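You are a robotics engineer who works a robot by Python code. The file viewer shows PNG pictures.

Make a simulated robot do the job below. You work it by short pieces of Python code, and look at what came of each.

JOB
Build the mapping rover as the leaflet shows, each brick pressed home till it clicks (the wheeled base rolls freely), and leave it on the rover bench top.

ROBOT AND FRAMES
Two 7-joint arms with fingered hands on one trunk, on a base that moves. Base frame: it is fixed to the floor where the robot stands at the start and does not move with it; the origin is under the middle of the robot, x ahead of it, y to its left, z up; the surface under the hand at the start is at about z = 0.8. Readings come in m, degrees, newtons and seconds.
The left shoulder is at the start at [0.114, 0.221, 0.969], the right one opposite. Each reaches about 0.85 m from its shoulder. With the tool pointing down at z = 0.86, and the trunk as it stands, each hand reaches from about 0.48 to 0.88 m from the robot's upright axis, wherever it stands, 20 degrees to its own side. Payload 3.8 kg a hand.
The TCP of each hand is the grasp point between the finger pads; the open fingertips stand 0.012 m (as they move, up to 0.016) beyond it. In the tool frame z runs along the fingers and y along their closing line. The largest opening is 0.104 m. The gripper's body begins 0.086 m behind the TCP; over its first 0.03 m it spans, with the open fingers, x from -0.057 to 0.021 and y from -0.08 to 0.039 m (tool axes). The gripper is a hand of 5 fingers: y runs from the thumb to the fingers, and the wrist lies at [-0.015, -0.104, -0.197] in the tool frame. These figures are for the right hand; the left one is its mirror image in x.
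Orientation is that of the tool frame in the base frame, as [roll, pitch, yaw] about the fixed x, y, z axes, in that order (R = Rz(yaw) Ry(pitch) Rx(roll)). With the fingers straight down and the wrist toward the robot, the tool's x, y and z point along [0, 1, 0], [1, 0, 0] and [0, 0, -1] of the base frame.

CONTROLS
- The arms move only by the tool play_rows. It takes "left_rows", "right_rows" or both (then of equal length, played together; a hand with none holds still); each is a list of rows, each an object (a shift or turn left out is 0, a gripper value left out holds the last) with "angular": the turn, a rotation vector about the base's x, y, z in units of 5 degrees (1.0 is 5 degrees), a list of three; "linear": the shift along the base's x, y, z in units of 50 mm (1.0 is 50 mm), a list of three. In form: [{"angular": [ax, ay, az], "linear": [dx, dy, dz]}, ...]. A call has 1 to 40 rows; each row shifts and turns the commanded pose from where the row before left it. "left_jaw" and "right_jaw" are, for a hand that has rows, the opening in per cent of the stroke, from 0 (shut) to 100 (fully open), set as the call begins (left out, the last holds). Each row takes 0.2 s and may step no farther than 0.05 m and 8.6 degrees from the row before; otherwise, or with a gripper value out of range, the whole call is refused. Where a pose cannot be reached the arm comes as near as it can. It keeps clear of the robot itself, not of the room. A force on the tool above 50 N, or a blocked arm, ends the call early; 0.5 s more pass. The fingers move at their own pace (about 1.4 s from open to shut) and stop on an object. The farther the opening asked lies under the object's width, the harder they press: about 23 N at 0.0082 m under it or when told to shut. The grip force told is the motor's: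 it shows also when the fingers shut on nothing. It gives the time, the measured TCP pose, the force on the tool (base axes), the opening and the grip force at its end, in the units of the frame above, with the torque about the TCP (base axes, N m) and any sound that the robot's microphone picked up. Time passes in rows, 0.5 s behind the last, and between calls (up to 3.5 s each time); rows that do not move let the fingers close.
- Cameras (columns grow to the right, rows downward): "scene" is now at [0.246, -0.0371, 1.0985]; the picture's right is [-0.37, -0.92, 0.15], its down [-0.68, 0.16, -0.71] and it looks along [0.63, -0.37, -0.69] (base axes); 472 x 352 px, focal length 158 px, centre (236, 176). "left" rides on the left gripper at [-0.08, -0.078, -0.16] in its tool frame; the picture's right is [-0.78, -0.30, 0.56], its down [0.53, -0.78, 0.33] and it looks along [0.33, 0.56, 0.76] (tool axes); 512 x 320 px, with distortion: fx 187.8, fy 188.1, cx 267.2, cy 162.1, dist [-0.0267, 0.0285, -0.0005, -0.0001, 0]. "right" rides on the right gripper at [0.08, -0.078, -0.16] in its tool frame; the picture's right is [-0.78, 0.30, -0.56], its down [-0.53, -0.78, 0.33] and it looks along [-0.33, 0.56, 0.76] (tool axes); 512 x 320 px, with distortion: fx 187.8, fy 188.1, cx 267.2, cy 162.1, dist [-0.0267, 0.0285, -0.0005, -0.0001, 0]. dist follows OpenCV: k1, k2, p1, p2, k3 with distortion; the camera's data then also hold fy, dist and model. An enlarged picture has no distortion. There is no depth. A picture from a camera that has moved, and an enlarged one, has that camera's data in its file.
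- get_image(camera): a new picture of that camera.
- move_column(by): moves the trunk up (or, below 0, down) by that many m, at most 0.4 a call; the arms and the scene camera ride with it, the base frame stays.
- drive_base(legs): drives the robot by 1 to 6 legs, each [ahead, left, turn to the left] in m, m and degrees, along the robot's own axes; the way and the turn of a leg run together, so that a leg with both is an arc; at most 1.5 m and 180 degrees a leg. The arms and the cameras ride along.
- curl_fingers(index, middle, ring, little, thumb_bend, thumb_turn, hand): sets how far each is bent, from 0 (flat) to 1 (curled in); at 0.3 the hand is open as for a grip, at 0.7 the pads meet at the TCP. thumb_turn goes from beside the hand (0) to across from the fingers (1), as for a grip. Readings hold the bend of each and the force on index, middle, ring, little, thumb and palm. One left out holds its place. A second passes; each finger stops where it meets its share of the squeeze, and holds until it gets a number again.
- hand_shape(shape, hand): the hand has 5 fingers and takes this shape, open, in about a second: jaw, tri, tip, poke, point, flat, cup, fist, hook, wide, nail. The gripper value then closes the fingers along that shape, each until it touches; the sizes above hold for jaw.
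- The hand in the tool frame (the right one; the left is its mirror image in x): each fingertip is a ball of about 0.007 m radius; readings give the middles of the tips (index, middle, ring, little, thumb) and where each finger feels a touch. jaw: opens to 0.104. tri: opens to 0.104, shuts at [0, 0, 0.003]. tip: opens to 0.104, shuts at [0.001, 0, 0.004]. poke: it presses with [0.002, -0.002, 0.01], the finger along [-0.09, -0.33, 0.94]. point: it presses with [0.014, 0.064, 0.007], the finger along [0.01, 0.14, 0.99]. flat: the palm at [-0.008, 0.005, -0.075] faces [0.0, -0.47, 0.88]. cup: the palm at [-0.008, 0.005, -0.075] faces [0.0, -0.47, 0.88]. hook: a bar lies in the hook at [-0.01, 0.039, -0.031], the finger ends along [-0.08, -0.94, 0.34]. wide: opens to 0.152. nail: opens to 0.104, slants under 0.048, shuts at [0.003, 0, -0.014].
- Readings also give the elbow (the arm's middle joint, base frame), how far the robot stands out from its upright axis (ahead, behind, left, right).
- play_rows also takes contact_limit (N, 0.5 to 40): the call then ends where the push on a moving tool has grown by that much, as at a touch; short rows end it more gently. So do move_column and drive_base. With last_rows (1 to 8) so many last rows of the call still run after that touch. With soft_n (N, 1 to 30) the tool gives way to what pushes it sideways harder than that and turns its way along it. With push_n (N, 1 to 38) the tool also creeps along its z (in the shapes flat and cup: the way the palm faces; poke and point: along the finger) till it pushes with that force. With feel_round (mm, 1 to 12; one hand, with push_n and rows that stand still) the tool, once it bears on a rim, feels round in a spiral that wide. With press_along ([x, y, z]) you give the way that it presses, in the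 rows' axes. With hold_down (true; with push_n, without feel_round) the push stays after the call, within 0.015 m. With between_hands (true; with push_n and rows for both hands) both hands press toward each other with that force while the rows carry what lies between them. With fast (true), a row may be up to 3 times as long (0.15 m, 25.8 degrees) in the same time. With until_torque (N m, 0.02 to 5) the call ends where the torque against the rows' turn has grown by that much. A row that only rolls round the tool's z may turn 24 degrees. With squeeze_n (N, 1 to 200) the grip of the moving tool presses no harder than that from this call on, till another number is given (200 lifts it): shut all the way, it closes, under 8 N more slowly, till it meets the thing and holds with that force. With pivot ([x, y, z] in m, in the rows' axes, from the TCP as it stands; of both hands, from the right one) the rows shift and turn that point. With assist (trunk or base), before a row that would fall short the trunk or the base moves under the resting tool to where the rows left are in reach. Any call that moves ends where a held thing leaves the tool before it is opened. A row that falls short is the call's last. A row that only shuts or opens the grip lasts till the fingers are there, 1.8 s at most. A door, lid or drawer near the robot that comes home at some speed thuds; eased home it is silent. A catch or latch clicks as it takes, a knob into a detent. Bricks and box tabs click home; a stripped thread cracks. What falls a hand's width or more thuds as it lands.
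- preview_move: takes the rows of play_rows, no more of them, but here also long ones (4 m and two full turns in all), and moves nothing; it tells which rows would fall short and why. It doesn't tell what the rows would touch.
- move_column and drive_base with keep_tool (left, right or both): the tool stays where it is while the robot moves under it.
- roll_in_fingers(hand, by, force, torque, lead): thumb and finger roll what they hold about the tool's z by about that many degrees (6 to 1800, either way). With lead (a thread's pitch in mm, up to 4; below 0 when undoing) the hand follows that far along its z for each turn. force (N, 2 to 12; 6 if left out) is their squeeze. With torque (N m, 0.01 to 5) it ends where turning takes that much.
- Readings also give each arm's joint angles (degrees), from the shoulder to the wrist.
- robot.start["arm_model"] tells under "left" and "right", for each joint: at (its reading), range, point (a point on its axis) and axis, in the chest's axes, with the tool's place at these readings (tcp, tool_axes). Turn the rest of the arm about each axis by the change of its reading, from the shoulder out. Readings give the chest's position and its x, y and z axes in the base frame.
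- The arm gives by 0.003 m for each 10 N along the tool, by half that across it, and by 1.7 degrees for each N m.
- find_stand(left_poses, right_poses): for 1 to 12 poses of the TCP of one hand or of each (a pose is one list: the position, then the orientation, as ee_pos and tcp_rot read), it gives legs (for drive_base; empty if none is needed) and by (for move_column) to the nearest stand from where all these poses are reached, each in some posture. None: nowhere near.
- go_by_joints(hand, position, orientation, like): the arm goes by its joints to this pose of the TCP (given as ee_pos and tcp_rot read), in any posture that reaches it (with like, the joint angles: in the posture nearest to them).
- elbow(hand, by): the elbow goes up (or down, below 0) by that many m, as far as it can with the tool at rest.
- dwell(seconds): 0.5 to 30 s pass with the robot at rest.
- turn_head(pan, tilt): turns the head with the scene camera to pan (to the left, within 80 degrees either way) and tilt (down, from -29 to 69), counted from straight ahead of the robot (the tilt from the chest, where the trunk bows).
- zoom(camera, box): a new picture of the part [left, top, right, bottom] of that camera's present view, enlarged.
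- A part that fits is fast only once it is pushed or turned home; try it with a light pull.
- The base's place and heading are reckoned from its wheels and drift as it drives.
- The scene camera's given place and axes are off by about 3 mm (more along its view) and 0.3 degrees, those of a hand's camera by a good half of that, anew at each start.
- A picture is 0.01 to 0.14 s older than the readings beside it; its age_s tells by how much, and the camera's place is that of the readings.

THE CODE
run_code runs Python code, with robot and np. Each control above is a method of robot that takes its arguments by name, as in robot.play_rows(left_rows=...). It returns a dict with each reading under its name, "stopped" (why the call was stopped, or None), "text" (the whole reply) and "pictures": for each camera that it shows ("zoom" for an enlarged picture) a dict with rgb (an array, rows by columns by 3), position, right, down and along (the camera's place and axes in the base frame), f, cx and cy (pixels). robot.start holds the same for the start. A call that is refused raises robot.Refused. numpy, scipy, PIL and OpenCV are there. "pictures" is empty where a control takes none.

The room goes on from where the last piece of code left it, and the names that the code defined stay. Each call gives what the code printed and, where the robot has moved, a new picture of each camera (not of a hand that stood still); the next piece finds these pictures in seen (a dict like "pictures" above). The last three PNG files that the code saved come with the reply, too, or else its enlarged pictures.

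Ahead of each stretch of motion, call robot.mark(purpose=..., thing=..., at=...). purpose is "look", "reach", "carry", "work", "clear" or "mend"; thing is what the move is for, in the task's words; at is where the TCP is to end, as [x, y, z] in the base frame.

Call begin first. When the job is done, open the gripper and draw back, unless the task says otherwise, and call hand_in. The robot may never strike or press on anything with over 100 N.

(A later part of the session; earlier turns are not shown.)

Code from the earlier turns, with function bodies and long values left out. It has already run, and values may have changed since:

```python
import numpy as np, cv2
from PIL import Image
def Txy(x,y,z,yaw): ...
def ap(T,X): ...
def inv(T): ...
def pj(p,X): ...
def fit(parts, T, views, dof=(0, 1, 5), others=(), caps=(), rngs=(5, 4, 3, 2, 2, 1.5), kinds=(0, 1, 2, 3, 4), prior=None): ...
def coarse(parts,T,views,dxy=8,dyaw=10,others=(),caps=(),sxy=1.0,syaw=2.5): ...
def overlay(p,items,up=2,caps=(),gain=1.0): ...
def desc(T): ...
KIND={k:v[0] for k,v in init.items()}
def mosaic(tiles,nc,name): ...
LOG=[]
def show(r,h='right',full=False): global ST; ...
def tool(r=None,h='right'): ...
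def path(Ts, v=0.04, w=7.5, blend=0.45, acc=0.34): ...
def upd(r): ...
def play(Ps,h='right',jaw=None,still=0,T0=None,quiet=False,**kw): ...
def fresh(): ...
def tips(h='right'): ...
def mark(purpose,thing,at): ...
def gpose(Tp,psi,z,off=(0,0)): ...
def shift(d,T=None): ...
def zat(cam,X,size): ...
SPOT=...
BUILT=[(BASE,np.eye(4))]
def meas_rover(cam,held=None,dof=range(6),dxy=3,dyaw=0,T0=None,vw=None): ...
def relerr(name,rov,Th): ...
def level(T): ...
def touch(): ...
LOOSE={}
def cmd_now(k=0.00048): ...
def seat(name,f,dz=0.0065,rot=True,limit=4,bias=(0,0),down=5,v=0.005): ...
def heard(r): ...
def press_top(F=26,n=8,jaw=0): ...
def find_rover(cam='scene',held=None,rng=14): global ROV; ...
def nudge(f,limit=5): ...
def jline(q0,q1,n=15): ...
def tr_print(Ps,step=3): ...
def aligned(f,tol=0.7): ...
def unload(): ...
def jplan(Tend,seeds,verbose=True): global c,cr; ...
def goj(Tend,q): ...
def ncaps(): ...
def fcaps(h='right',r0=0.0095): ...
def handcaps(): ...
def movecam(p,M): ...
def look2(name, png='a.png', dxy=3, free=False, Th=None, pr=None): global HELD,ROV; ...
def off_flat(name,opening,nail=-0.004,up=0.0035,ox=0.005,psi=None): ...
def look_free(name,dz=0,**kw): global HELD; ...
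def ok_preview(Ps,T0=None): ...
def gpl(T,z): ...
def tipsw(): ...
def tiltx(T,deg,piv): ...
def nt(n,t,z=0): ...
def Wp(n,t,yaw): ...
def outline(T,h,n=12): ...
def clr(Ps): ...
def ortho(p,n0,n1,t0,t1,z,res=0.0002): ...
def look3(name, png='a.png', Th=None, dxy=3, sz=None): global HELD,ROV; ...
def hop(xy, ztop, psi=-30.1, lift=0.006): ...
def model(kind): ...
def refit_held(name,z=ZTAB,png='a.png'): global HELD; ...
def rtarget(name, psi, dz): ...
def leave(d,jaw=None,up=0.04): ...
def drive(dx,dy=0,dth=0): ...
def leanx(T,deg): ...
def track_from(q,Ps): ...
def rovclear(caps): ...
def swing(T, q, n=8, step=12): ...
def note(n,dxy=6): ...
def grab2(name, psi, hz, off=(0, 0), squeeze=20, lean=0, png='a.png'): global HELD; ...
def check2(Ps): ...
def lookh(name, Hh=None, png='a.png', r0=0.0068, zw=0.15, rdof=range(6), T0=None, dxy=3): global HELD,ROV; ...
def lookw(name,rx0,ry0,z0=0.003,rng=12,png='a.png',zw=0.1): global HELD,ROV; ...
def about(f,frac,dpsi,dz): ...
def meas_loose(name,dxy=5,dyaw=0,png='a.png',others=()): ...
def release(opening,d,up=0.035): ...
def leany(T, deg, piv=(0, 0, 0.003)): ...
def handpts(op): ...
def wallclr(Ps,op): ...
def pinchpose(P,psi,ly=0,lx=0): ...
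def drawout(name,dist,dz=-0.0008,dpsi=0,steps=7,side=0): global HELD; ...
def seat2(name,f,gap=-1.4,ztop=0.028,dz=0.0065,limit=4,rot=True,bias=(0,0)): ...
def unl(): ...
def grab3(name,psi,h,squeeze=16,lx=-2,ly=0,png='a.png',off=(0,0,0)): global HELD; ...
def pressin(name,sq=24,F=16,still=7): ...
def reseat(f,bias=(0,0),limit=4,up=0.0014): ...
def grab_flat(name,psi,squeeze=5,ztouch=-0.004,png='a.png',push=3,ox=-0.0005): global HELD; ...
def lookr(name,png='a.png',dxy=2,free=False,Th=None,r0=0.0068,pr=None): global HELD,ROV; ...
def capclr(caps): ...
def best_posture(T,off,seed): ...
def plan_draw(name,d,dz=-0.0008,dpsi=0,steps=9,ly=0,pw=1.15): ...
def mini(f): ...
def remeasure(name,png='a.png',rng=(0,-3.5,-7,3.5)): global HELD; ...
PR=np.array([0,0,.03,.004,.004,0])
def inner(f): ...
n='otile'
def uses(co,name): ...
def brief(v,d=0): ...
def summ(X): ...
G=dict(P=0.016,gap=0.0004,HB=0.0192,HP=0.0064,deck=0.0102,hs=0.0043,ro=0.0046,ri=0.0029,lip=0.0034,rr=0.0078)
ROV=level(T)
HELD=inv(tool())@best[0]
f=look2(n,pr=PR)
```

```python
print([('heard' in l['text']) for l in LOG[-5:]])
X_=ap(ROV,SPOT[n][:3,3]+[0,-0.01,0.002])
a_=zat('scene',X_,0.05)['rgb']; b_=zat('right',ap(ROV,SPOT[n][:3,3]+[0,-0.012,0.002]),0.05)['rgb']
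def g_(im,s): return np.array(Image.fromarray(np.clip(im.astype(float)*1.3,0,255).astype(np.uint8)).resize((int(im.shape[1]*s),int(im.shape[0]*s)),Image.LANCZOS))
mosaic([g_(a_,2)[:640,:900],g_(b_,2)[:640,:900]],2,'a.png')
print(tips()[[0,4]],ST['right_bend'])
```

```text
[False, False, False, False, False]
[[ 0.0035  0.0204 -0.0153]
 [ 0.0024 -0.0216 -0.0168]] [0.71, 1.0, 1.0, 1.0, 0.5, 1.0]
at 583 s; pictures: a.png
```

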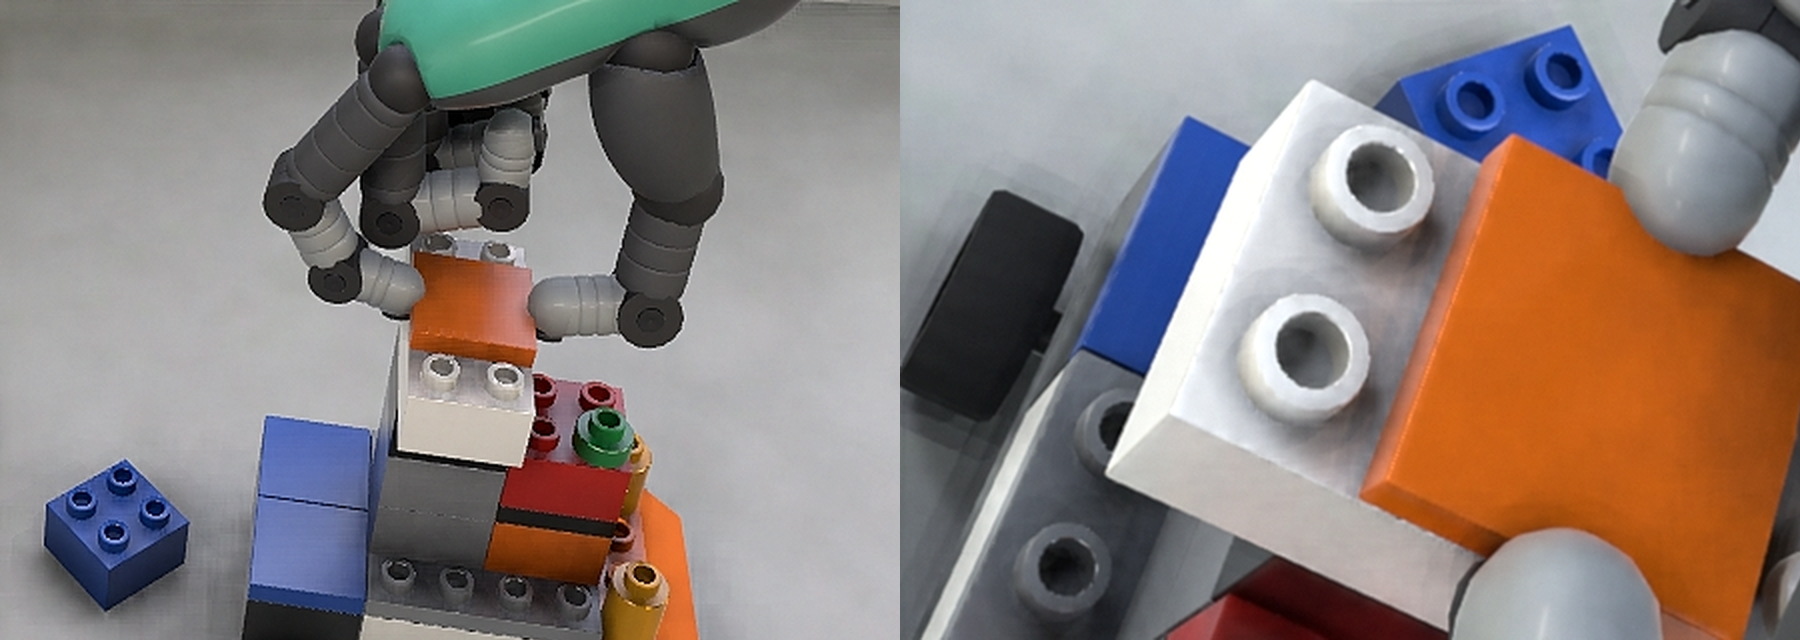

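```python
mark('work','orange 2x2 tile',ap(ROV,SPOT[n][:3,3]+[0,0,0.003]))
unl()
ROV=level(ROV)
r=off_flat(n,35,psi=59.8)
f=look_free(n,dz=0.0003,pr=PR)
```

```text
t 583.9 pos [0.4478, -0.3345, 0.926] rot [179.8, -9.7, 148.7] F [0.9, 0.0, 1.1] open 0.0264 grip 13.6 [17.7, 0.0, 0.0, 0.0, 16.6, 0.0] stopped None ["right joints allow a turn about the tool's z of: [200.0, -140.0]"]
t 586.6 pos [0.4507, -0.3336, 0.9408] rot [179.8, -0.2, 149.8] F [0.3, -1.1, -0.7] open 0.0352 grip 0.1 [0.0, 0.0, 0.0, 0.0, 0.0, 0.0] stopped None ["right joints allow a turn about the tool's z of: [180.0, -150.0]"]
held [0.0018 -0.0020 0.0093] rpy[179.29 -1.18 -89.85] slid [-2.4 -1.2  0.8] | rover [0.4393 -0.3479 0.8289] rpy[-0.32 -0.06 -120.17] [(1070, 0.75), (1782, 0.72), (1960, 0.76)] [(2706, 0.77)] scene-hand [0.9 0.2 1.4]
err hand [-0.21  0.46 -0.19 -0.86  1.96  0.11] [(95, 0.82)] 
err both [ 0.04  0.24  0.26 -0.59  1.44 -0.18] [(104, 0.72), (129, 0.84)]
at 587 s; pictures: scene, right, a.png
```

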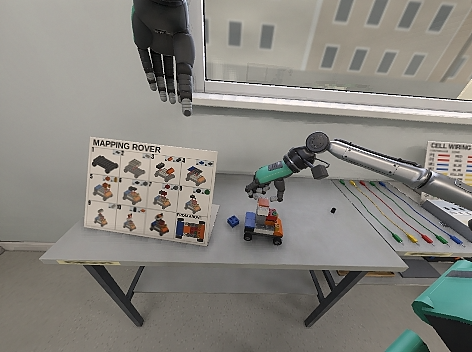

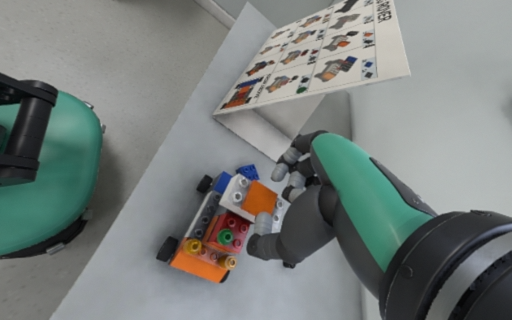

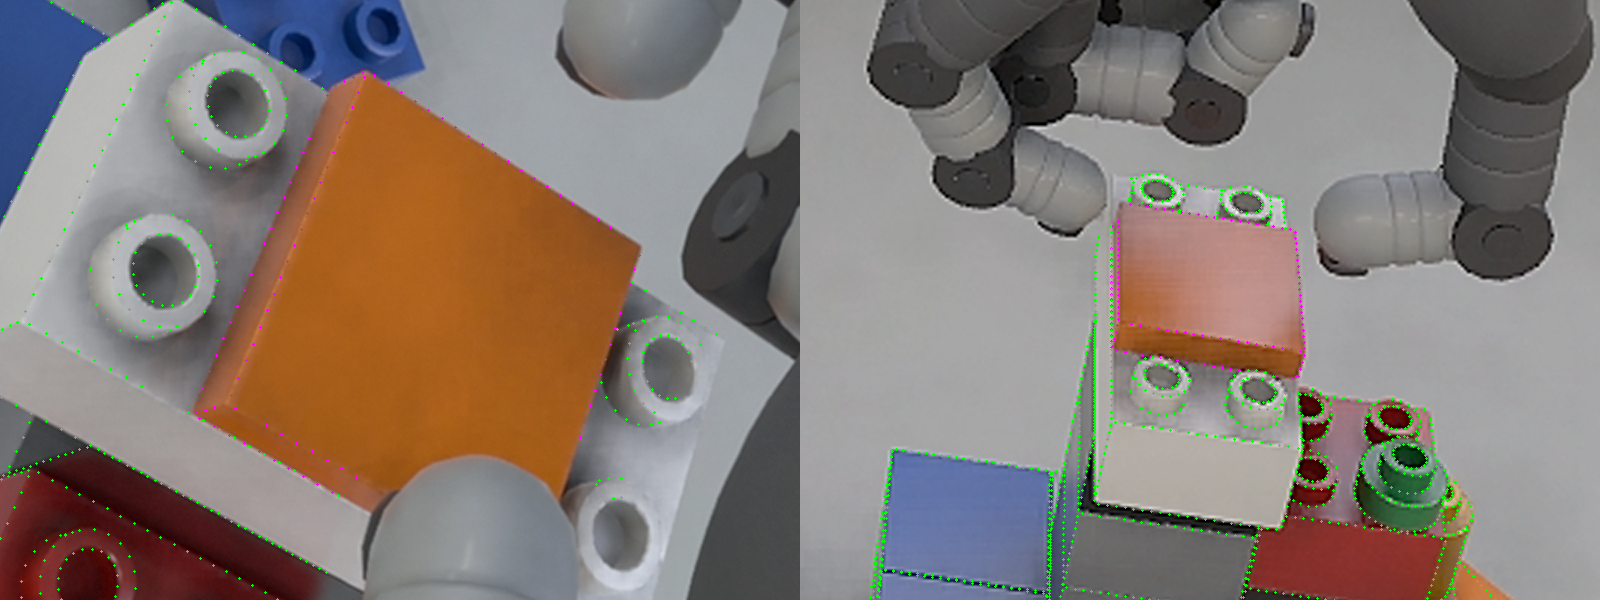

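```python
r=play([],still=9,jaw=0,squeeze_n=10,push_n=18); touch(); print('CLICK' if heard(r) else 'no click')
f=look_free(n,dz=0.0,pr=PR)
```

```text
t 590.0 pos [0.4499, -0.3314, 0.9319] rot [179.5, 0.0, 149.8] F [-3.0, 1.5, 16.9] open 0.0 grip 9.8 [0.0, 0.0, 0.1, 0.0, 0.0, 0.1] stopped None ["right joints allow a turn about the tool's z of: [180.0, -150.0]", 'heard: click']
['right_mean force: [-0.78, 0.49, 12.96]', 'right_torque: [0.05, 0.05, 0.03]']
CLICK
held [0.0002 -0.0029 -0.0012] rpy[178.18 0.60 -90.15] slid [-0.6  0.6 -1.8] | rover [0.4395 -0.3472 0.8306] rpy[-0.45 0.03 -120.09] [(1122, 0.7), (1707, 0.75), (1994, 0.74)] [(2631, 0.77)] scene-hand [ 0.4 -0.7 -0.1]
err hand [-0.06  0.09 -0.05 -1.39 -0.05  0.05] [(75, 0.88)] 
err both [ 0.03  0.03  0.07 -1.37 -0.12  0.04] [(75, 0.87), (73, 0.58)]
at 592 s; pictures: scene, right, a.png
```

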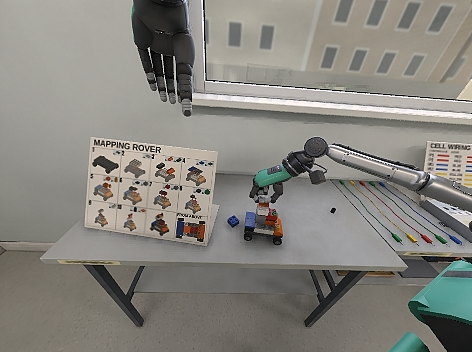

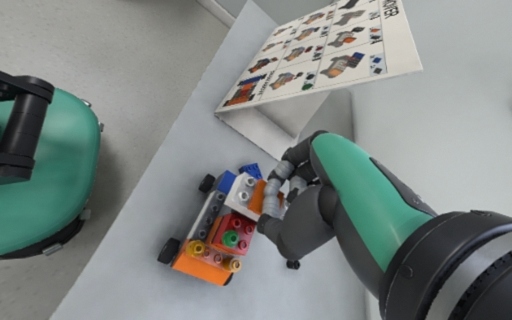

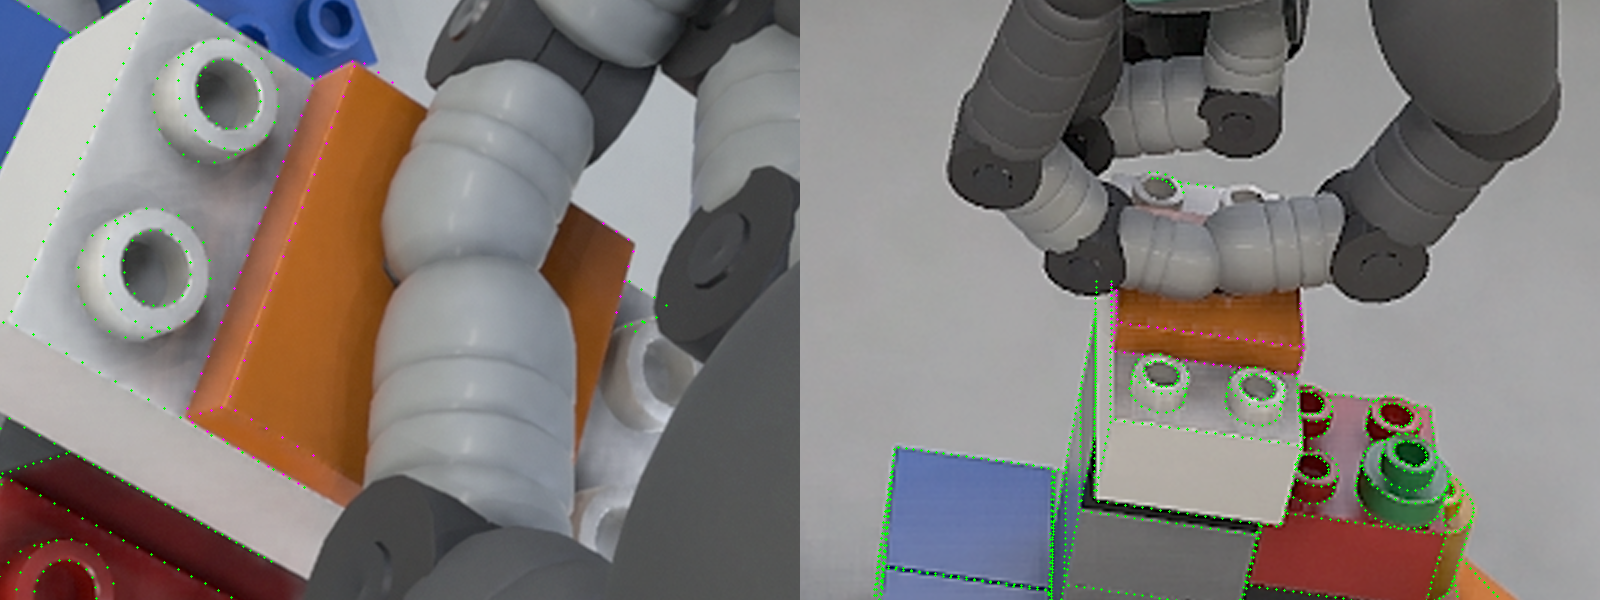

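```python
BUILT.append((KIND[n],SPOT[n]))
mini(grab2); mini(rtarget)
n='blk1'; k=KIND[n]
Tc=cmd_now(); T0=tool()
Hh=gpose(LOOSE[n],60,0.856)
A=shift([0,0,0.002],T0)
Ps=path([Tc,A],v=0.008,acc=0.7)+path([A,shift([0,0,0.026],T0),shift([0.075,-0.055,0.018],T0),shift([0,0,0.035],Hh),Hh],v=0.028,acc=0.35,blend=0.42)
good=ok_preview(Ps,Tc); check2(Ps)
if good:
    mark('reach','black round brick',Hh[:3,3])
    r=play(Ps,T0=Tc)
    r=robot.hand_shape(shape='tip',hand='right'); upd(r); show(r)
    T=meas_loose(n,dxy=7)
```

```text
## grab2
LOOSE name [] ->T leanx gpose T, psi T (2, 3) [] hz + off 0 [] unary_negative off 1 [] unary_negative btuple2 ()4 lean ()2 ->G1
play path tool ()0 shift blist0 (0, 0, 0.016) list_extend G1 ()2 G1 blist3 0.008 0.45 ('v', 'acc') ()3 5 ('contact_limit',) ()2 ->r
r 'stopped' [] to_bool jif_false return_const
G1 None 3 bslice2 3 btuple2 [] tool ()0 None 3 bslice2 3 btuple2 [] - ->d print 'off by' np .round d 1000.0 * 1 ()2 ()2
play np .abs d ()1 .max ()0 0.0007 bool(>) jif_false shift d 0.9 * ()1 blist1 jump_forward tool ()0 blist1 0 squeeze 1 ('jaw', 'squeeze_n', 'still') ()4 ->r touch ()0 print tips ()0 blist0 (0, 1, 4) list_extend [] ()1
fresh ()0 inv tool ()0 ()1 T @ ->HELD refit_held name, T (2, 3) [] png ()3 return_const
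## rtarget
HELD T_ blist0 (0, 0, 0) list_extend Rz 0 ()1 ()2 @ ->Hh level ROV ()1 SPOT name [] @ T_ 0 0 dz blist3 ()1 @ inv HELD ()1 @ ->T
ap ROV SPOT name [] None 3 bslice2 3 btuple2 [] ()2 ->c T_ c Rz psi yawof T ()1 90 - - ()1 ()2 T_ c unary_negative ()1 @ ->M, M T @ return_value
rows 12 leaflet 0.120 wall 0.163 elbow z>=1.08 joint margin 31 ik err 0.0000 end q [ 83.  63. -76.  68. 116. -67. -63.]
arm over rover 0.116 elbow end [ 0.21 -0.52  1.08]
t 594.5 pos [0.5732, -0.4286, 0.8533] rot [-179.7, 0.1, 149.8] F [-1.0, 0.5, -0.8] open 0.0 grip 10.3 [0.0, 0.0, 0.0, 0.0, 0.0, 0.0] stopped None ["right joints allow a turn about the tool's z of: [210.0, -40.0]"]
t 595.4 pos [0.5734, -0.4285, 0.8534] rot [-179.7, 0.1, 149.8] F [-0.1, 0.3, -0.4] open 0.0915 grip 0.0 [0.0, 0.1, 0.0, 0.0, 0.0, 0.0] stopped None []
fit [0.5735 -0.4279 0.7980] rpy[0.00 0.00 0.00] [(141, 0.56)] moved [ 0.2 -1.9  0. ] in tool [0.0003 0.0009 0.0554] rpy[-179.69 0.06 149.80]
at 596 s; pictures: scene, right, a.png
```

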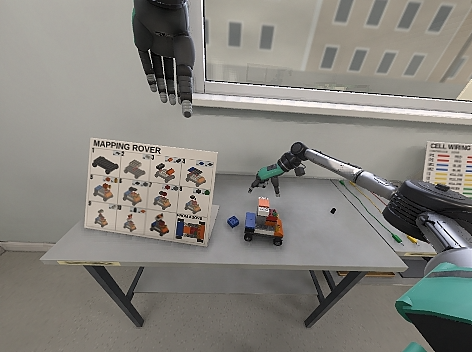

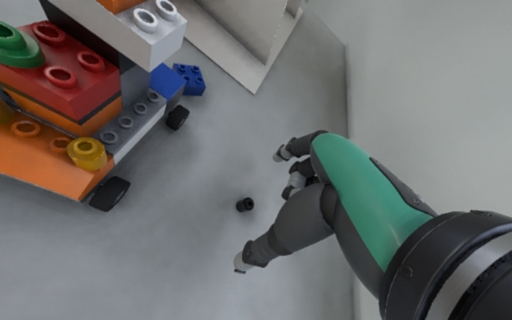

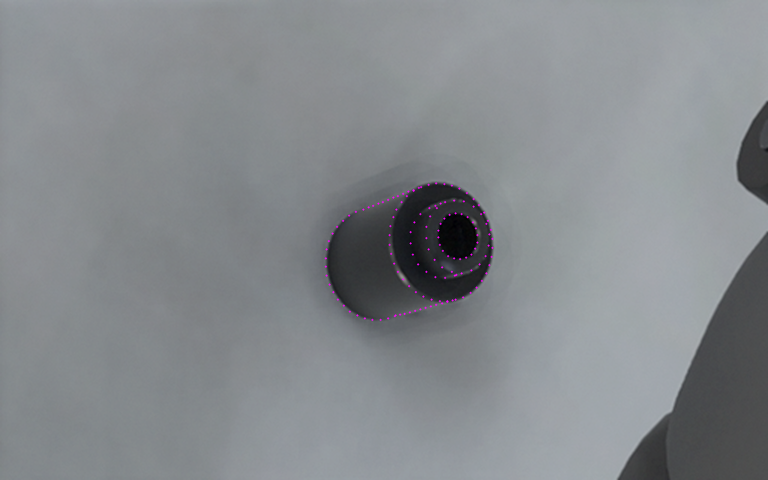

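```python
for l in LOG:
    if l.get('right_shape')=='tip' and 0.004<l['right_opening']<0.016 and l['right_finger_force']>8:
        ft=np.array(l['right_fingertips']); print(l['t'],l['right_opening'],l['right_finger_force'],ft[0],ft[4],l['right_ft_force'][2],round(l['right_ee_pos'][2],4))
seen_=set()
for l in LOG:
    if l.get('right_shape')=='tip' and 0.02<l['right_opening']<0.036 and l['right_finger_force']<1:
        ft=np.array(l['right_fingertips']); print('open',l['t'],l['right_opening'],ft[0],ft[4])
```

```text
267.0 0.0118 13.7 [0.0015 0.01   0.0039] [ 0.     -0.0149  0.0019] 0.6 0.814
270.7 0.0106 13.7 [0.004  0.0101 0.0042] [ 0.003  -0.0141  0.0028] 0.1 0.8772
273.1 0.0117 14.2 [0.004  0.0101 0.0042] [ 0.0029 -0.0137  0.0016] 1.2 0.8685
274.3 0.0123 13.9 [0.004  0.0101 0.0042] [ 0.0029 -0.0153  0.0017] 10.2 0.8666
305.1 0.0119 13.6 [0.001  0.0096 0.004 ] [ 0.0007 -0.0147  0.0019] 0.3 0.8796
307.4 0.0119 14.4 [0.001  0.0096 0.004 ] [ 0.0007 -0.0147  0.0019] 1.1 0.8722
309.0 0.0113 14.3 [0.0008 0.0098 0.0038] [-0.0003 -0.0157  0.002 ] 10.9 0.8704
320.7 0.0115 15.3 [0.0011 0.0088 0.0045] [-0.0005 -0.015   0.0024] 7.8 0.8702
open 263.1 0.0327 [0.0013 0.0231 0.0044] [-0.0007 -0.0253  0.0031]
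open 265.5 0.0303 [0.0013 0.0231 0.0044] [ 0.0004 -0.0244  0.0036]
open 276.2 0.0249 [0.0003 0.0195 0.004 ] [ 0.    -0.02   0.003]
open 296.9 0.0287 [-0.0001  0.0218  0.0036] [-0.0004 -0.0223  0.0028]
open 298.6 0.0287 [-0.0001  0.0218  0.0036] [-0.0004 -0.0223  0.0028]
open 310.8 0.0266 [-0.0003  0.0192  0.0047] [ 0.0004 -0.0197  0.0029]
open 323.6 0.0244 [-0.0002  0.0202  0.0042] [ 0.     -0.0206  0.0028]
at 596 s; pictures: none, as the robot has not moved
```

```python
LOOSE[n][2,3]=0.7977
OFFR=(0.0006,-0.002)
G1_=leanx(gpose(LOOSE[n],60,0.7977+0.0187,(-OFFR[0],-OFFR[1])),-4)
print([np.round(ap(inv(LOOSE[n]),ap(G1_,t_))*1e3,1) for t_ in ([0.001,0.0098,0.004],[0.0003,-0.0148,0.002])])
mark('reach','black round brick',G1_[:3,3])
r=play(path([tool(),shift([0,0,0.019],G1_)],v=0.006,acc=0.5),jaw=29)
T=meas_loose(n,dxy=3); print(tips()[[0,4]])
caps=fcaps(); p=zat('right',LOOSE[n][:3,3]+[0,0,0.01],0.05)
for rr_ in (0.0074,0.0075,0.0076,0.0077,0.0078):
    G['rr']=rr_
    T1,i1,ob=fit(k,LOOSE[n],[p],dof=(0,1),caps=caps); print(rr_,i1,desc(T1))
G['rr']=0.00755
```

```text
[array([ 5.6, 10.5, 15.4]), array([ -6.2, -11.3,  15.7])]
t 597.5 pos [0.575, -0.4254, 0.8362] rot [176.3, 0.1, 149.8] F [-0.1, 0.6, -0.9] open 0.034 grip 2.2 [0.0, 0.1, 0.1, 0.0, 0.1, 0.1] stopped None ["right joints allow a turn about the tool's z of: [220.0, -40.0]"]
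fit [0.5740 -0.4266 0.7980] rpy[0.00 0.00 0.00] [(138, 0.57)] moved [0.5 1.3 0.3] in tool [0.0003 -0.0040 0.0380] rpy[176.85 -1.95 149.86]
[[ 0.0004  0.0209  0.0041]
 [ 0.001  -0.0269  0.0031]]
0.0074 [(139, 0.53)] [0.5741 -0.4266 0.7980] rpy[0.00 0.00 0.00]
0.0075 [(139, 0.59)] [0.5741 -0.4266 0.7980] rpy[0.00 0.00 0.00]
0.0076 [(137, 0.57)] [0.5739 -0.4266 0.7980] rpy[0.00 0.00 0.00]
0.0077 [(135, 0.53)] [0.5739 -0.4266 0.7980] rpy[0.00 0.00 0.00]
0.0078 [(133, 0.41)] [0.5739 -0.4266 0.7980] rpy[0.00 0.00 0.00]
at 597 s; pictures: scene, right, a.png
```

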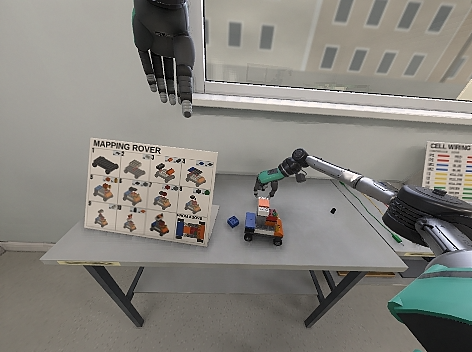

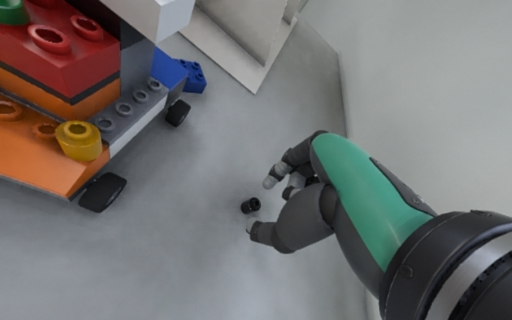

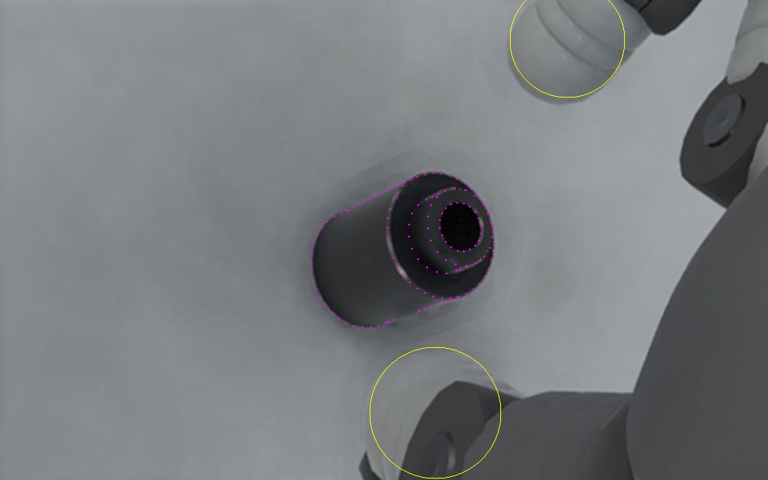

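```python
T1,i1,ob=fit(k,Txy(*LOOSE[n][:2,3],0.7977,0),[p],dof=(0,1),caps=caps); LOOSE[n]=T1; print(desc(T1))
grab2(n,60,0.0187,off=OFFR,squeeze=14,lean=-4)
```

```text
[0.5742 -0.4266 0.7977] rpy[0.00 0.00 0.00]
t 598.8 pos [0.5759, -0.4264, 0.8162] rot [175.8, 0.0, 150.5] F [-0.3, -0.5, 0.5] open 0.0275 grip 0.1 [0.0, 0.1, 0.0, 0.0, 0.1, 0.0] stopped None ["right joints allow a turn about the tool's z of: [210.0, -40.0]"]
off by [-0.3  1.1  0.2]
t 599.6 pos [0.5752, -0.4251, 0.8183] rot [175.8, 0.1, 150.5] F [0.8, 0.1, 1.0] open 0.0048 grip 7.5 [2.1, 0.0, 0.1, 0.0, 2.2, 0.0] stopped None ["right joints allow a turn about the tool's z of: [210.0, -40.0]"]
['right_torque: [0.03, 0.01, 0.02]', 'right_touch: [[0.0013, 0.0074, 0.0048], -, -, -, [0.0006, -0.0072, 0.0052]]']
[[ 0.0007  0.0144  0.0046]
 [-0.0088 -0.0043 -0.0468]
 [ 0.0003 -0.0137  0.0039]]
in tool [-0.0006 -0.0003 0.0206] rpy[176.09 -2.33 150.58] [(95, 0.69)]
at 600 s; pictures: scene, right, a.png
```

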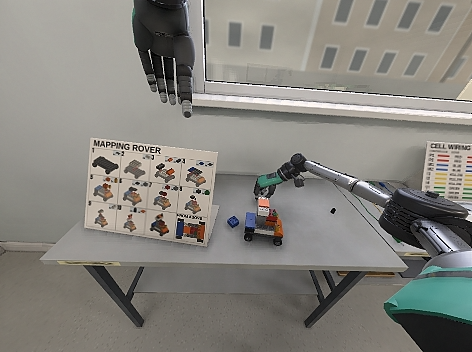

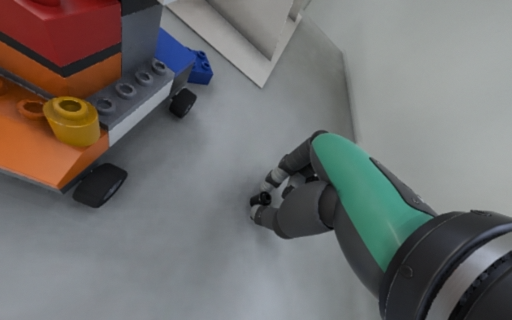

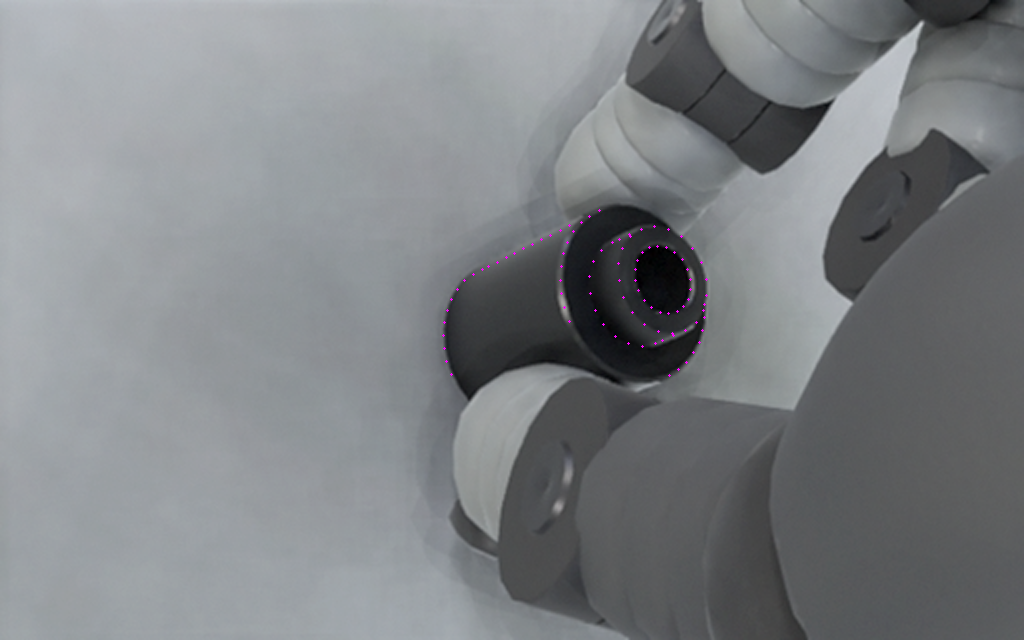

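```python
fresh(); print(ST['t'],ST['right_opening'],ST['right_finger_force'],ST['right_finger forces'],ST['right_ft_force'],desc(tool())); print(tips()[[0,4]],ST.get('right_touch'))
refit_held(n,0.7977)
T,vw,caps=find_rover(); ROV=level(T); ROV[2,3]=0.8297
print(desc(SPOT[n]))
Tg=rtarget(n,60,0.016); print(desc(Tg))
```

```text
599.6 0.0048 7.5 [2.1, 0.0, 0.1, 0.0, 2.2, 0.0] [0.8, 0.1, 1.0] [0.5752 -0.4251 0.8183] rpy[175.80 0.10 150.50]
[[ 0.0007  0.0144  0.0046]
 [ 0.0003 -0.0137  0.0039]] [[0.0013, 0.0074, 0.0048], None, None, None, [0.0006, -0.0072, 0.0052]]
in tool [-0.0007 -0.0003 0.0206] rpy[175.93 -2.13 150.57] [(94, 0.66)]
rover scene [0.4395 -0.3490 0.8305] rpy[-0.18 0.22 -120.11] [(2863, 0.82)] moved [ 1.6  0.9 -0.1]
[-0.0080 0.0240 0.1024] rpy[0.00 0.00 0.00]
[0.4630 -0.3550 0.9687] rpy[175.41 -0.15 150.00]
at 600 s; pictures: a.png
```

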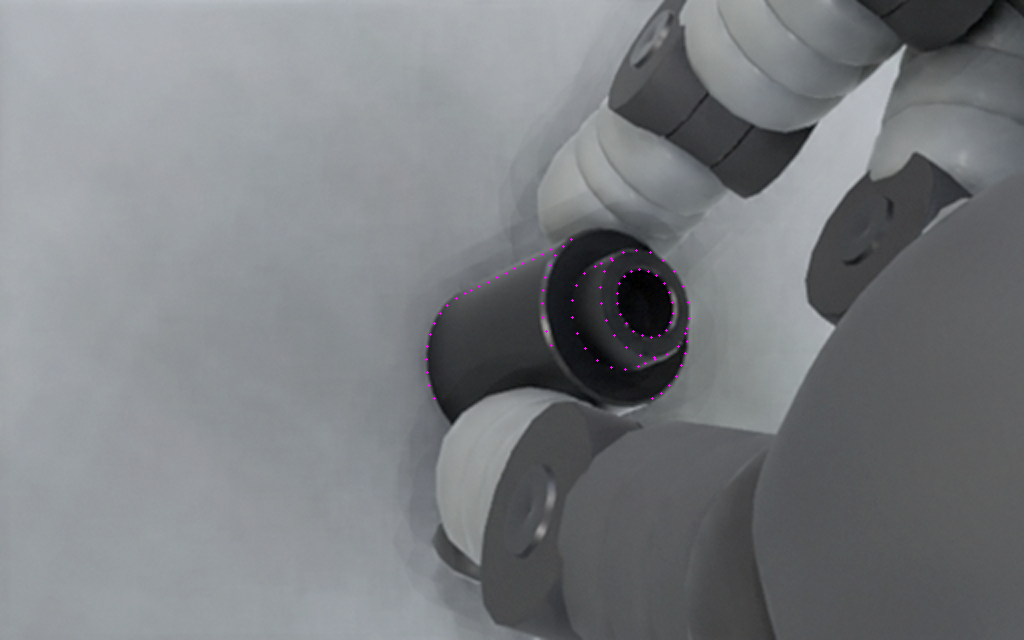

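```python
T0=tool()
W1=shift([0,0,0.05],T0); W2=shift([-0.03,0.018,0.165],T0); W3=shift([0.005,-0.003,0.022],Tg)
Ps=[T0,T0]+path([T0,W1,W2,W3,Tg],v=0.026,acc=0.25,blend=0.42)
good=ok_preview(Ps); check2(Ps)
print([np.round(ap(inv(ROV),ap(P_,HELD[:3,3]))*1e3).tolist() for P_ in Ps[6:]])
if good:
    mark('carry','black round brick',Tg[:3,3])
    r=play(Ps); touch()
    f=lookr(n)
```

```text
rows 16 leaflet 0.134 wall 0.163 elbow z>=1.06 joint margin 36 ik err 0.0000 end q [ 86.  86. -69. 108. 118. -65. -42.]
arm over rover 0.098 elbow end [ 0.1  -0.56  1.12]
[[-4.0, 146.0, 53.0], [-4.0, 139.0, 76.0], [-4.0, 131.0, 99.0], [-4.0, 117.0, 120.0], [-5.0, 97.0, 133.0], [-6.0, 73.0, 137.0], [-7.0, 49.0, 138.0], [-8.0, 31.0, 135.0], [-8.0, 26.0, 124.0], [-8.0, 24.0, 118.0]]
t 603.4 pos [0.4631, -0.355, 0.9665] rot [175.5, -0.5, 149.6] F [0.6, 0.1, -0.5] open 0.0081 grip 12.7 [11.9, 0.0, 0.1, 0.1, 11.9, 0.0] stopped None ["right joints allow a turn about the tool's z of: [190.0, -140.0]"]
['right_torque: [-0.03, 0.0, -0.06]', 'right_touch: [[0.0017, 0.008, 0.0032], -, -, -, [0.0009, -0.007, 0.0047]]']
held [0.0000 -0.0003 0.0192] rpy[177.02 -1.94 150.55] slid [ 0.8 -0.  -1.5] | rover [0.4384 -0.3490 0.8284] rpy[-0.19 -0.14 -120.23] [(1424, 0.72), (1804, 0.74), (2035, 0.72)] [(2859, 0.78)] scene-hand [ 1.1 -0.   2.1]
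err [-0.13 -0.2  16.65 -0.53  1.09  0.  ] [(107, 0.6), (112, 0.84)]
at 603 s; pictures: scene, right, a.png
```

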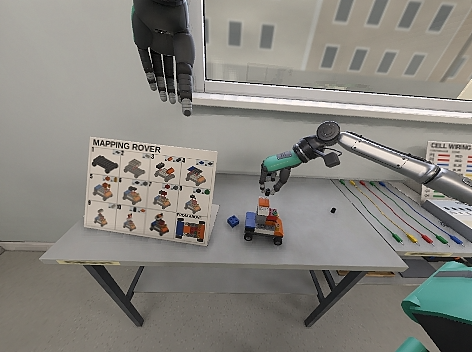

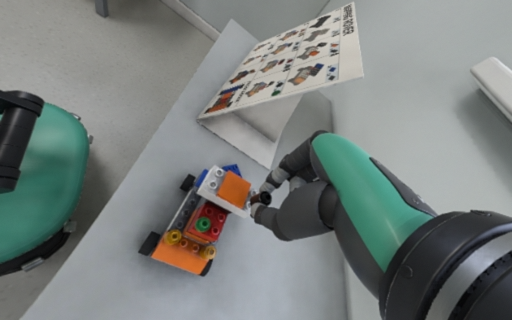

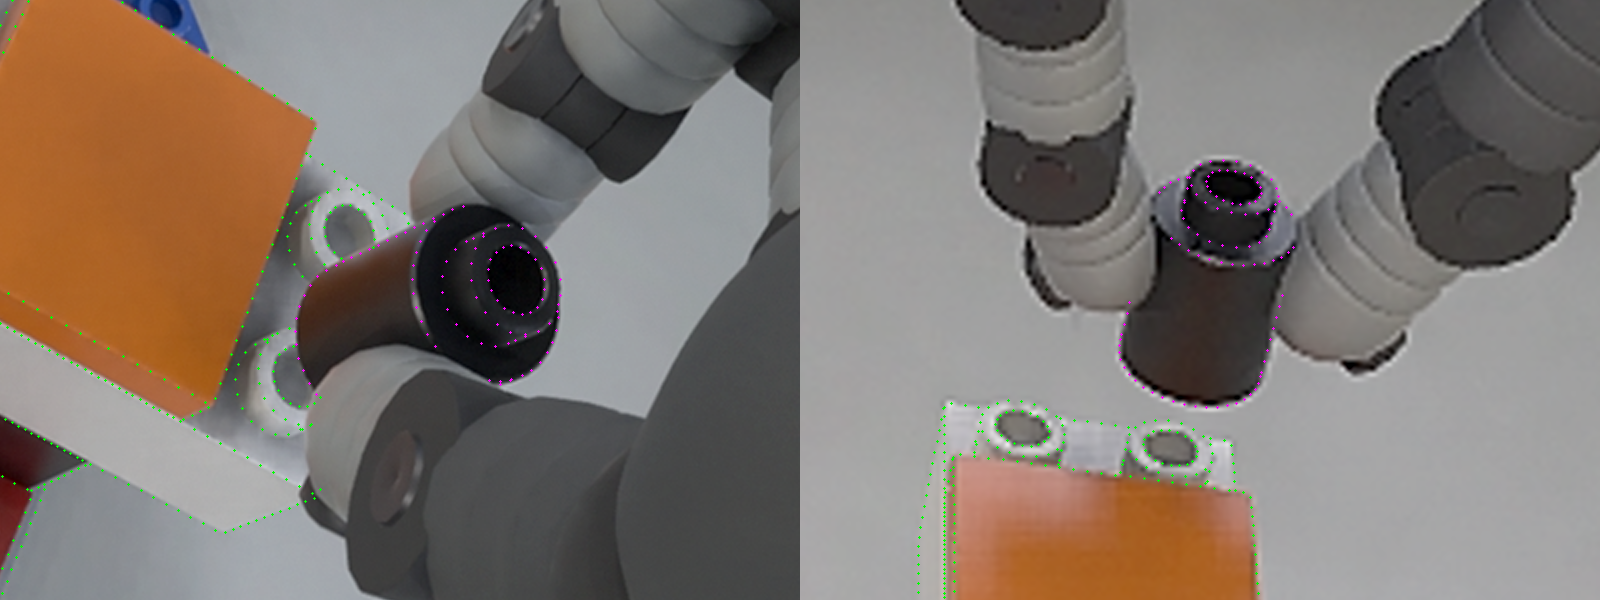

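```python
def lookl(name,png='a.png',Th=None,r0=0.0068,pr=None,free=False,loc=('whiteB','otile')):
    global HELD,ROV
    fresh(); k=KIND[name]
    Th=tool()@HELD if Th is None else Th
    Ts,is_,vs_,cs=meas_rover('scene',(k,Th),dxy=3,T0=level(ROV))
    Tr,ir,vw,_=meas_rover('right',(k,Th),dxy=3,T0=Ts)
    if not free: Th=Tr@inv(level(ROV))@Th
    caps=[(a,b,r_-0.0095+r0) for a,b,r_ in fcaps()]; capb=fcaps()
    parts=[(KIND[m],SPOT[m]) for m in loc]
    X=ap(Tr,SPOT[name][:3,3]*[1,0.6,1]+[-0.004,0,0.008])
    ph=zat('right',X,0.075); ps0=zat('scene',ap(Ts@inv(Tr),X),0.08)
    Trl,i1,_=fit(parts,Tr,[ph],dof=(0,1),caps=capb,others=[(k,Th)],rngs=(5,3,2,1.5))
    Tsl,i2,_=fit(parts,Ts,[ps0],dof=(0,1),caps=capb,others=[(k,Ts@inv(Tr)@Th)],rngs=(3,2,1.5))
    ps=movecam(ps0,Trl@inv(Tsl))
    oth=[(a,Trl@b) for a,b in BUILT]
    pr=np.array([0,0,0.02,0.002,0.002,0]) if pr is None else pr
    T1=coarse(k,Th,[ph,ps],2,0,oth,caps,sxy=0.5)[0]
    T2,i3,_=fit(k,T1,[ph,ps],dof=range(5),caps=caps,others=oth,prior=pr,rngs=(4,3,2,2,1.5))
    e=relerr(name,Trl,T2); zz=Trl[:3,:3].T@T2[:3,2]; e[3:5]=np.degrees([-zz[1],zz[0]]); e[5]=0
    print('local shift hand',np.round((inv(Tr)@Trl)[:2,3]*1e3,2),i1,'scene',np.round((inv(Ts)@Tsl)[:2,3]*1e3,2),i2)
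    H2=inv(tool())@T2
    print('held',desc(H2),'slid',np.round((H2-HELD)[:3,3]*1e3,1),'rover',desc(Trl)); print('err',np.round(e,2),i3)
    HELD=H2; ROV=Trl
    u,v=(pj(ps,T2[:3,3]+[0,0,0.004])*5).astype(int)
    im=np.pad(overlay(ps,[(k,T2)]+oth,5,caps,1.2),((500,500),(500,500),(0,0)))[v+200:v+800,u+100:u+900]
    u,v=(pj(ph,T2[:3,3]+[0,0,0.004])*3).astype(int)
    ih=np.pad(overlay(ph,[(k,T2)]+oth,3,caps,1.2),((500,500),(500,500),(0,0)))[v+200:v+800,u+100:u+900]
    mosaic([ih,im],2,png)
    return e
f=lookl(n)
```

```text
local shift hand [-0.02 -0.06] [(434, 0.58)] scene [ 0.03 -0.03] [(530, 0.84)]
held [0.0000 -0.0004 0.0192] rpy[176.91 -2.03 150.56] slid [-0. -0.  0.] rover [0.4384 -0.3489 0.8284] rpy[-0.19 -0.12 -120.24]
err [-0.09 -0.11 16.61 -0.55  0.93  0.  ] [(107, 0.6), (113, 0.86)]
at 603 s; pictures: a.png
```

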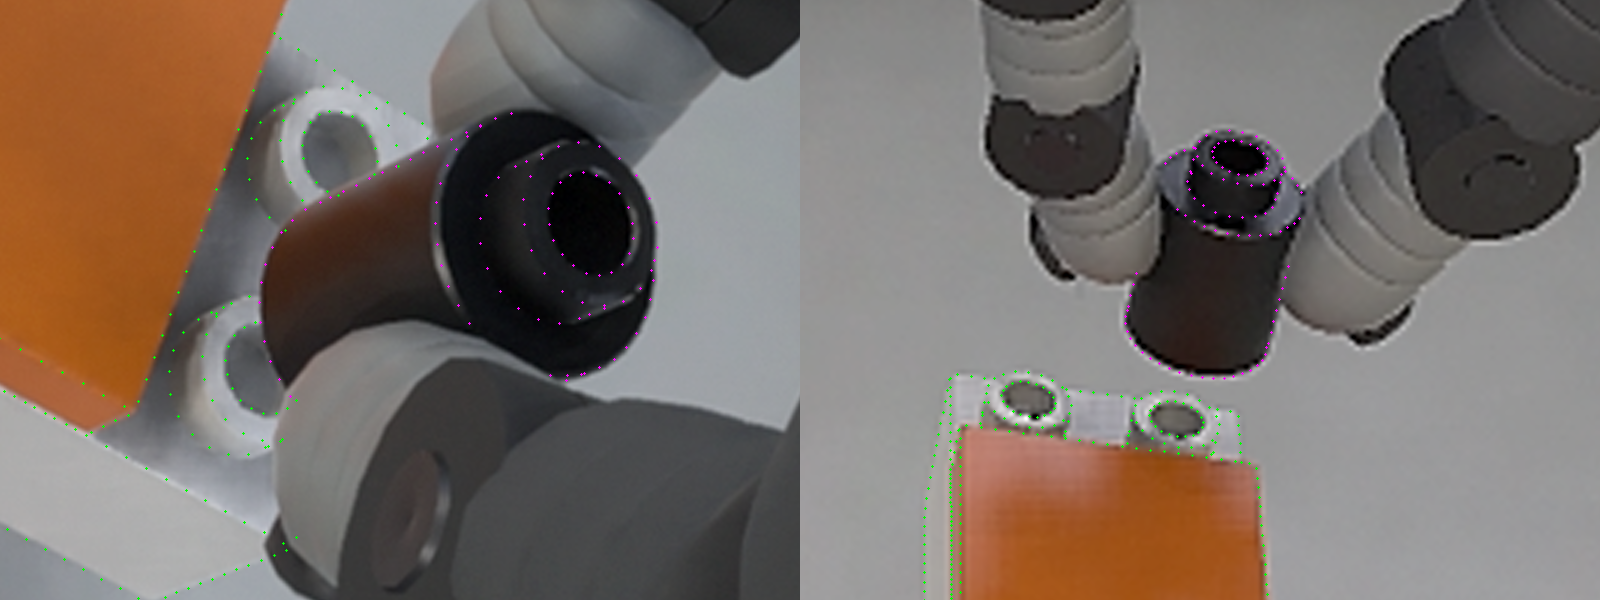

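```python
mark('carry','black round brick',tool()[:3,3]-[0,0,0.0135])
r=seat(n,f,dz=0.0075,rot=[0.5,0.5,0],limit=3,bias=(0,0.25),down=5,v=0.004)
f=lookl(n)
```

```text
t 606.2 pos [0.4633, -0.3559, 0.9527] rot [175.9, 0.0, 149.7] F [-0.4, 0.8, 1.4] open 0.0089 grip 13.7 [12.9, 0.0, 0.0, 0.0, 13.0, 0.0] stopped stopped in row 10 (right hand): the force on the tool changed by as much as was asked; the commanded pose now lies on the row's line, as far along as the tool got ["right joints allow a turn about the tool's z of: [190.0, -140.0]", "stopped in row 10 (right hand): the force on the tool changed by as much as was asked; the commanded pose now lies on the row's line, as far along as the tool got"]
['right_torque: [-0.01, 0.03, 0.0]', 'right_touch: [[0.0014, 0.0076, 0.0028], -, -, -, [0.0003, -0.0083, 0.0032]]']
local shift hand [-0.09  0.02] [(327, 0.6)] scene [ 0.06 -0.04] [(457, 0.83)]
held [0.0001 -0.0002 0.0192] rpy[178.62 -3.37 150.58] slid [ 0.1  0.2 -0.1] rover [0.4382 -0.3494 0.8289] rpy[-0.29 -0.10 -120.19]
err [ 0.03  0.28  2.46 -1.96  1.34  0.  ] [(103, 0.64), (97, 0.85)]
at 606 s; pictures: scene, right, a.png
```

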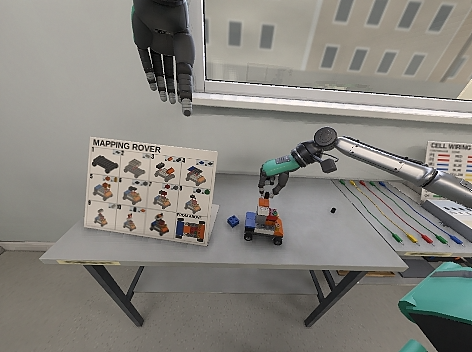

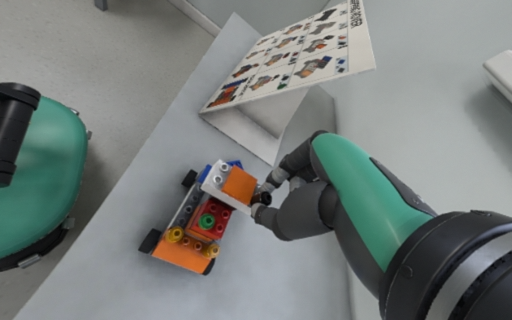

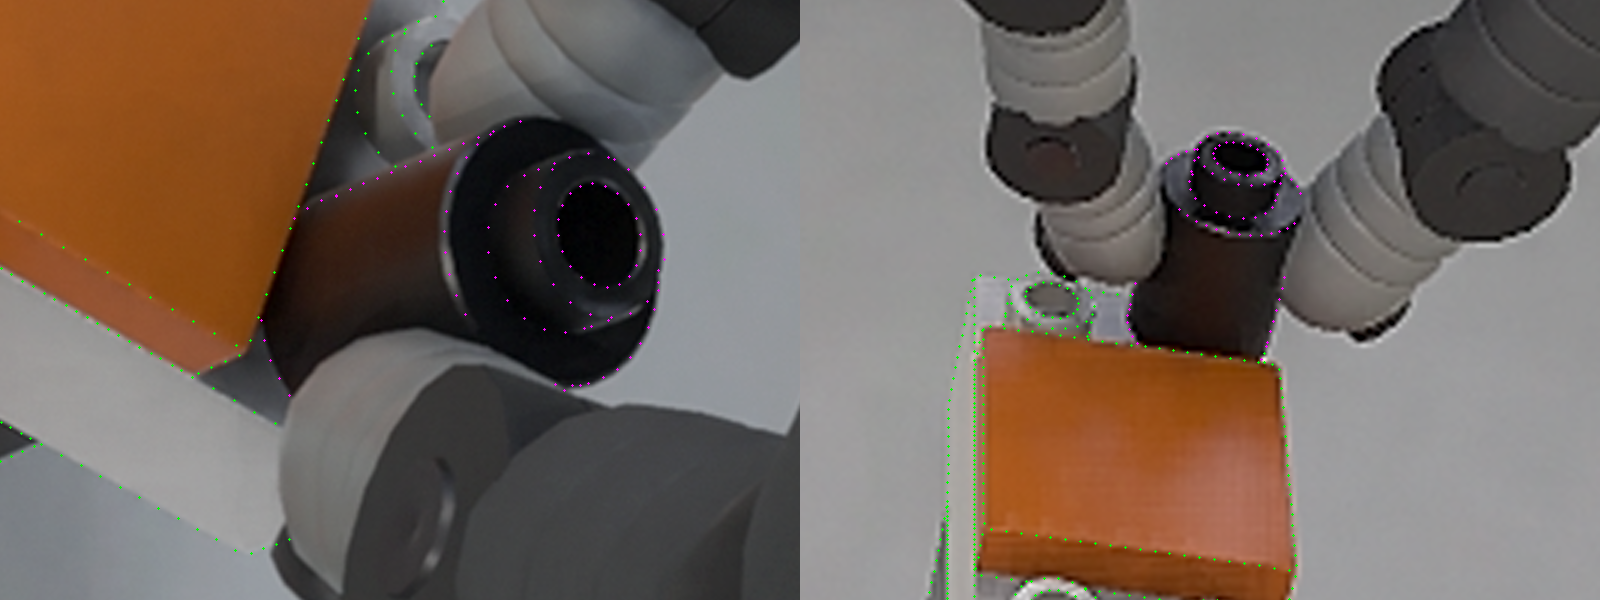

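```python
mark('work','black round brick',tool()[:3,3]-[0,0,0.003])
ok=pressin(n,sq=14,F=10,still=6)
f=lookl(n)
```

```text
t 607.5 pos [0.4641, -0.3551, 0.95] rot [175.7, 0.2, 149.5] F [1.0, -0.7, 10.1] open 0.009 grip 13.6 [17.5, 0.0, 0.0, 0.1, 14.2, 0.0] stopped None ["right joints allow a turn about the tool's z of: [190.0, -140.0]", 'heard: click']
['right_mean force: [-0.4, -0.04, 5.58]', 'right_torque: [0.03, 0.0, 0.02]', 'right_touch: [[0.0018, 0.0086, 0.0052], -, -, -, [0.0013, -0.0067, 0.0036]]']
CLICK
local shift hand [-0.11  0.31] [(294, 0.58)] scene [0.02 0.18] [(444, 0.75)]
held [0.0001 -0.0001 0.0187] rpy[178.19 -3.73 150.80] slid [-0.1  0.1 -0.5] rover [0.4389 -0.3490 0.8296] rpy[-0.50 -0.28 -120.37]
err [-0.27 -0.1  -0.33 -1.66  1.18  0.  ] [(95, 0.47), (90, 0.86)]
at 608 s; pictures: scene, right, a.png
```

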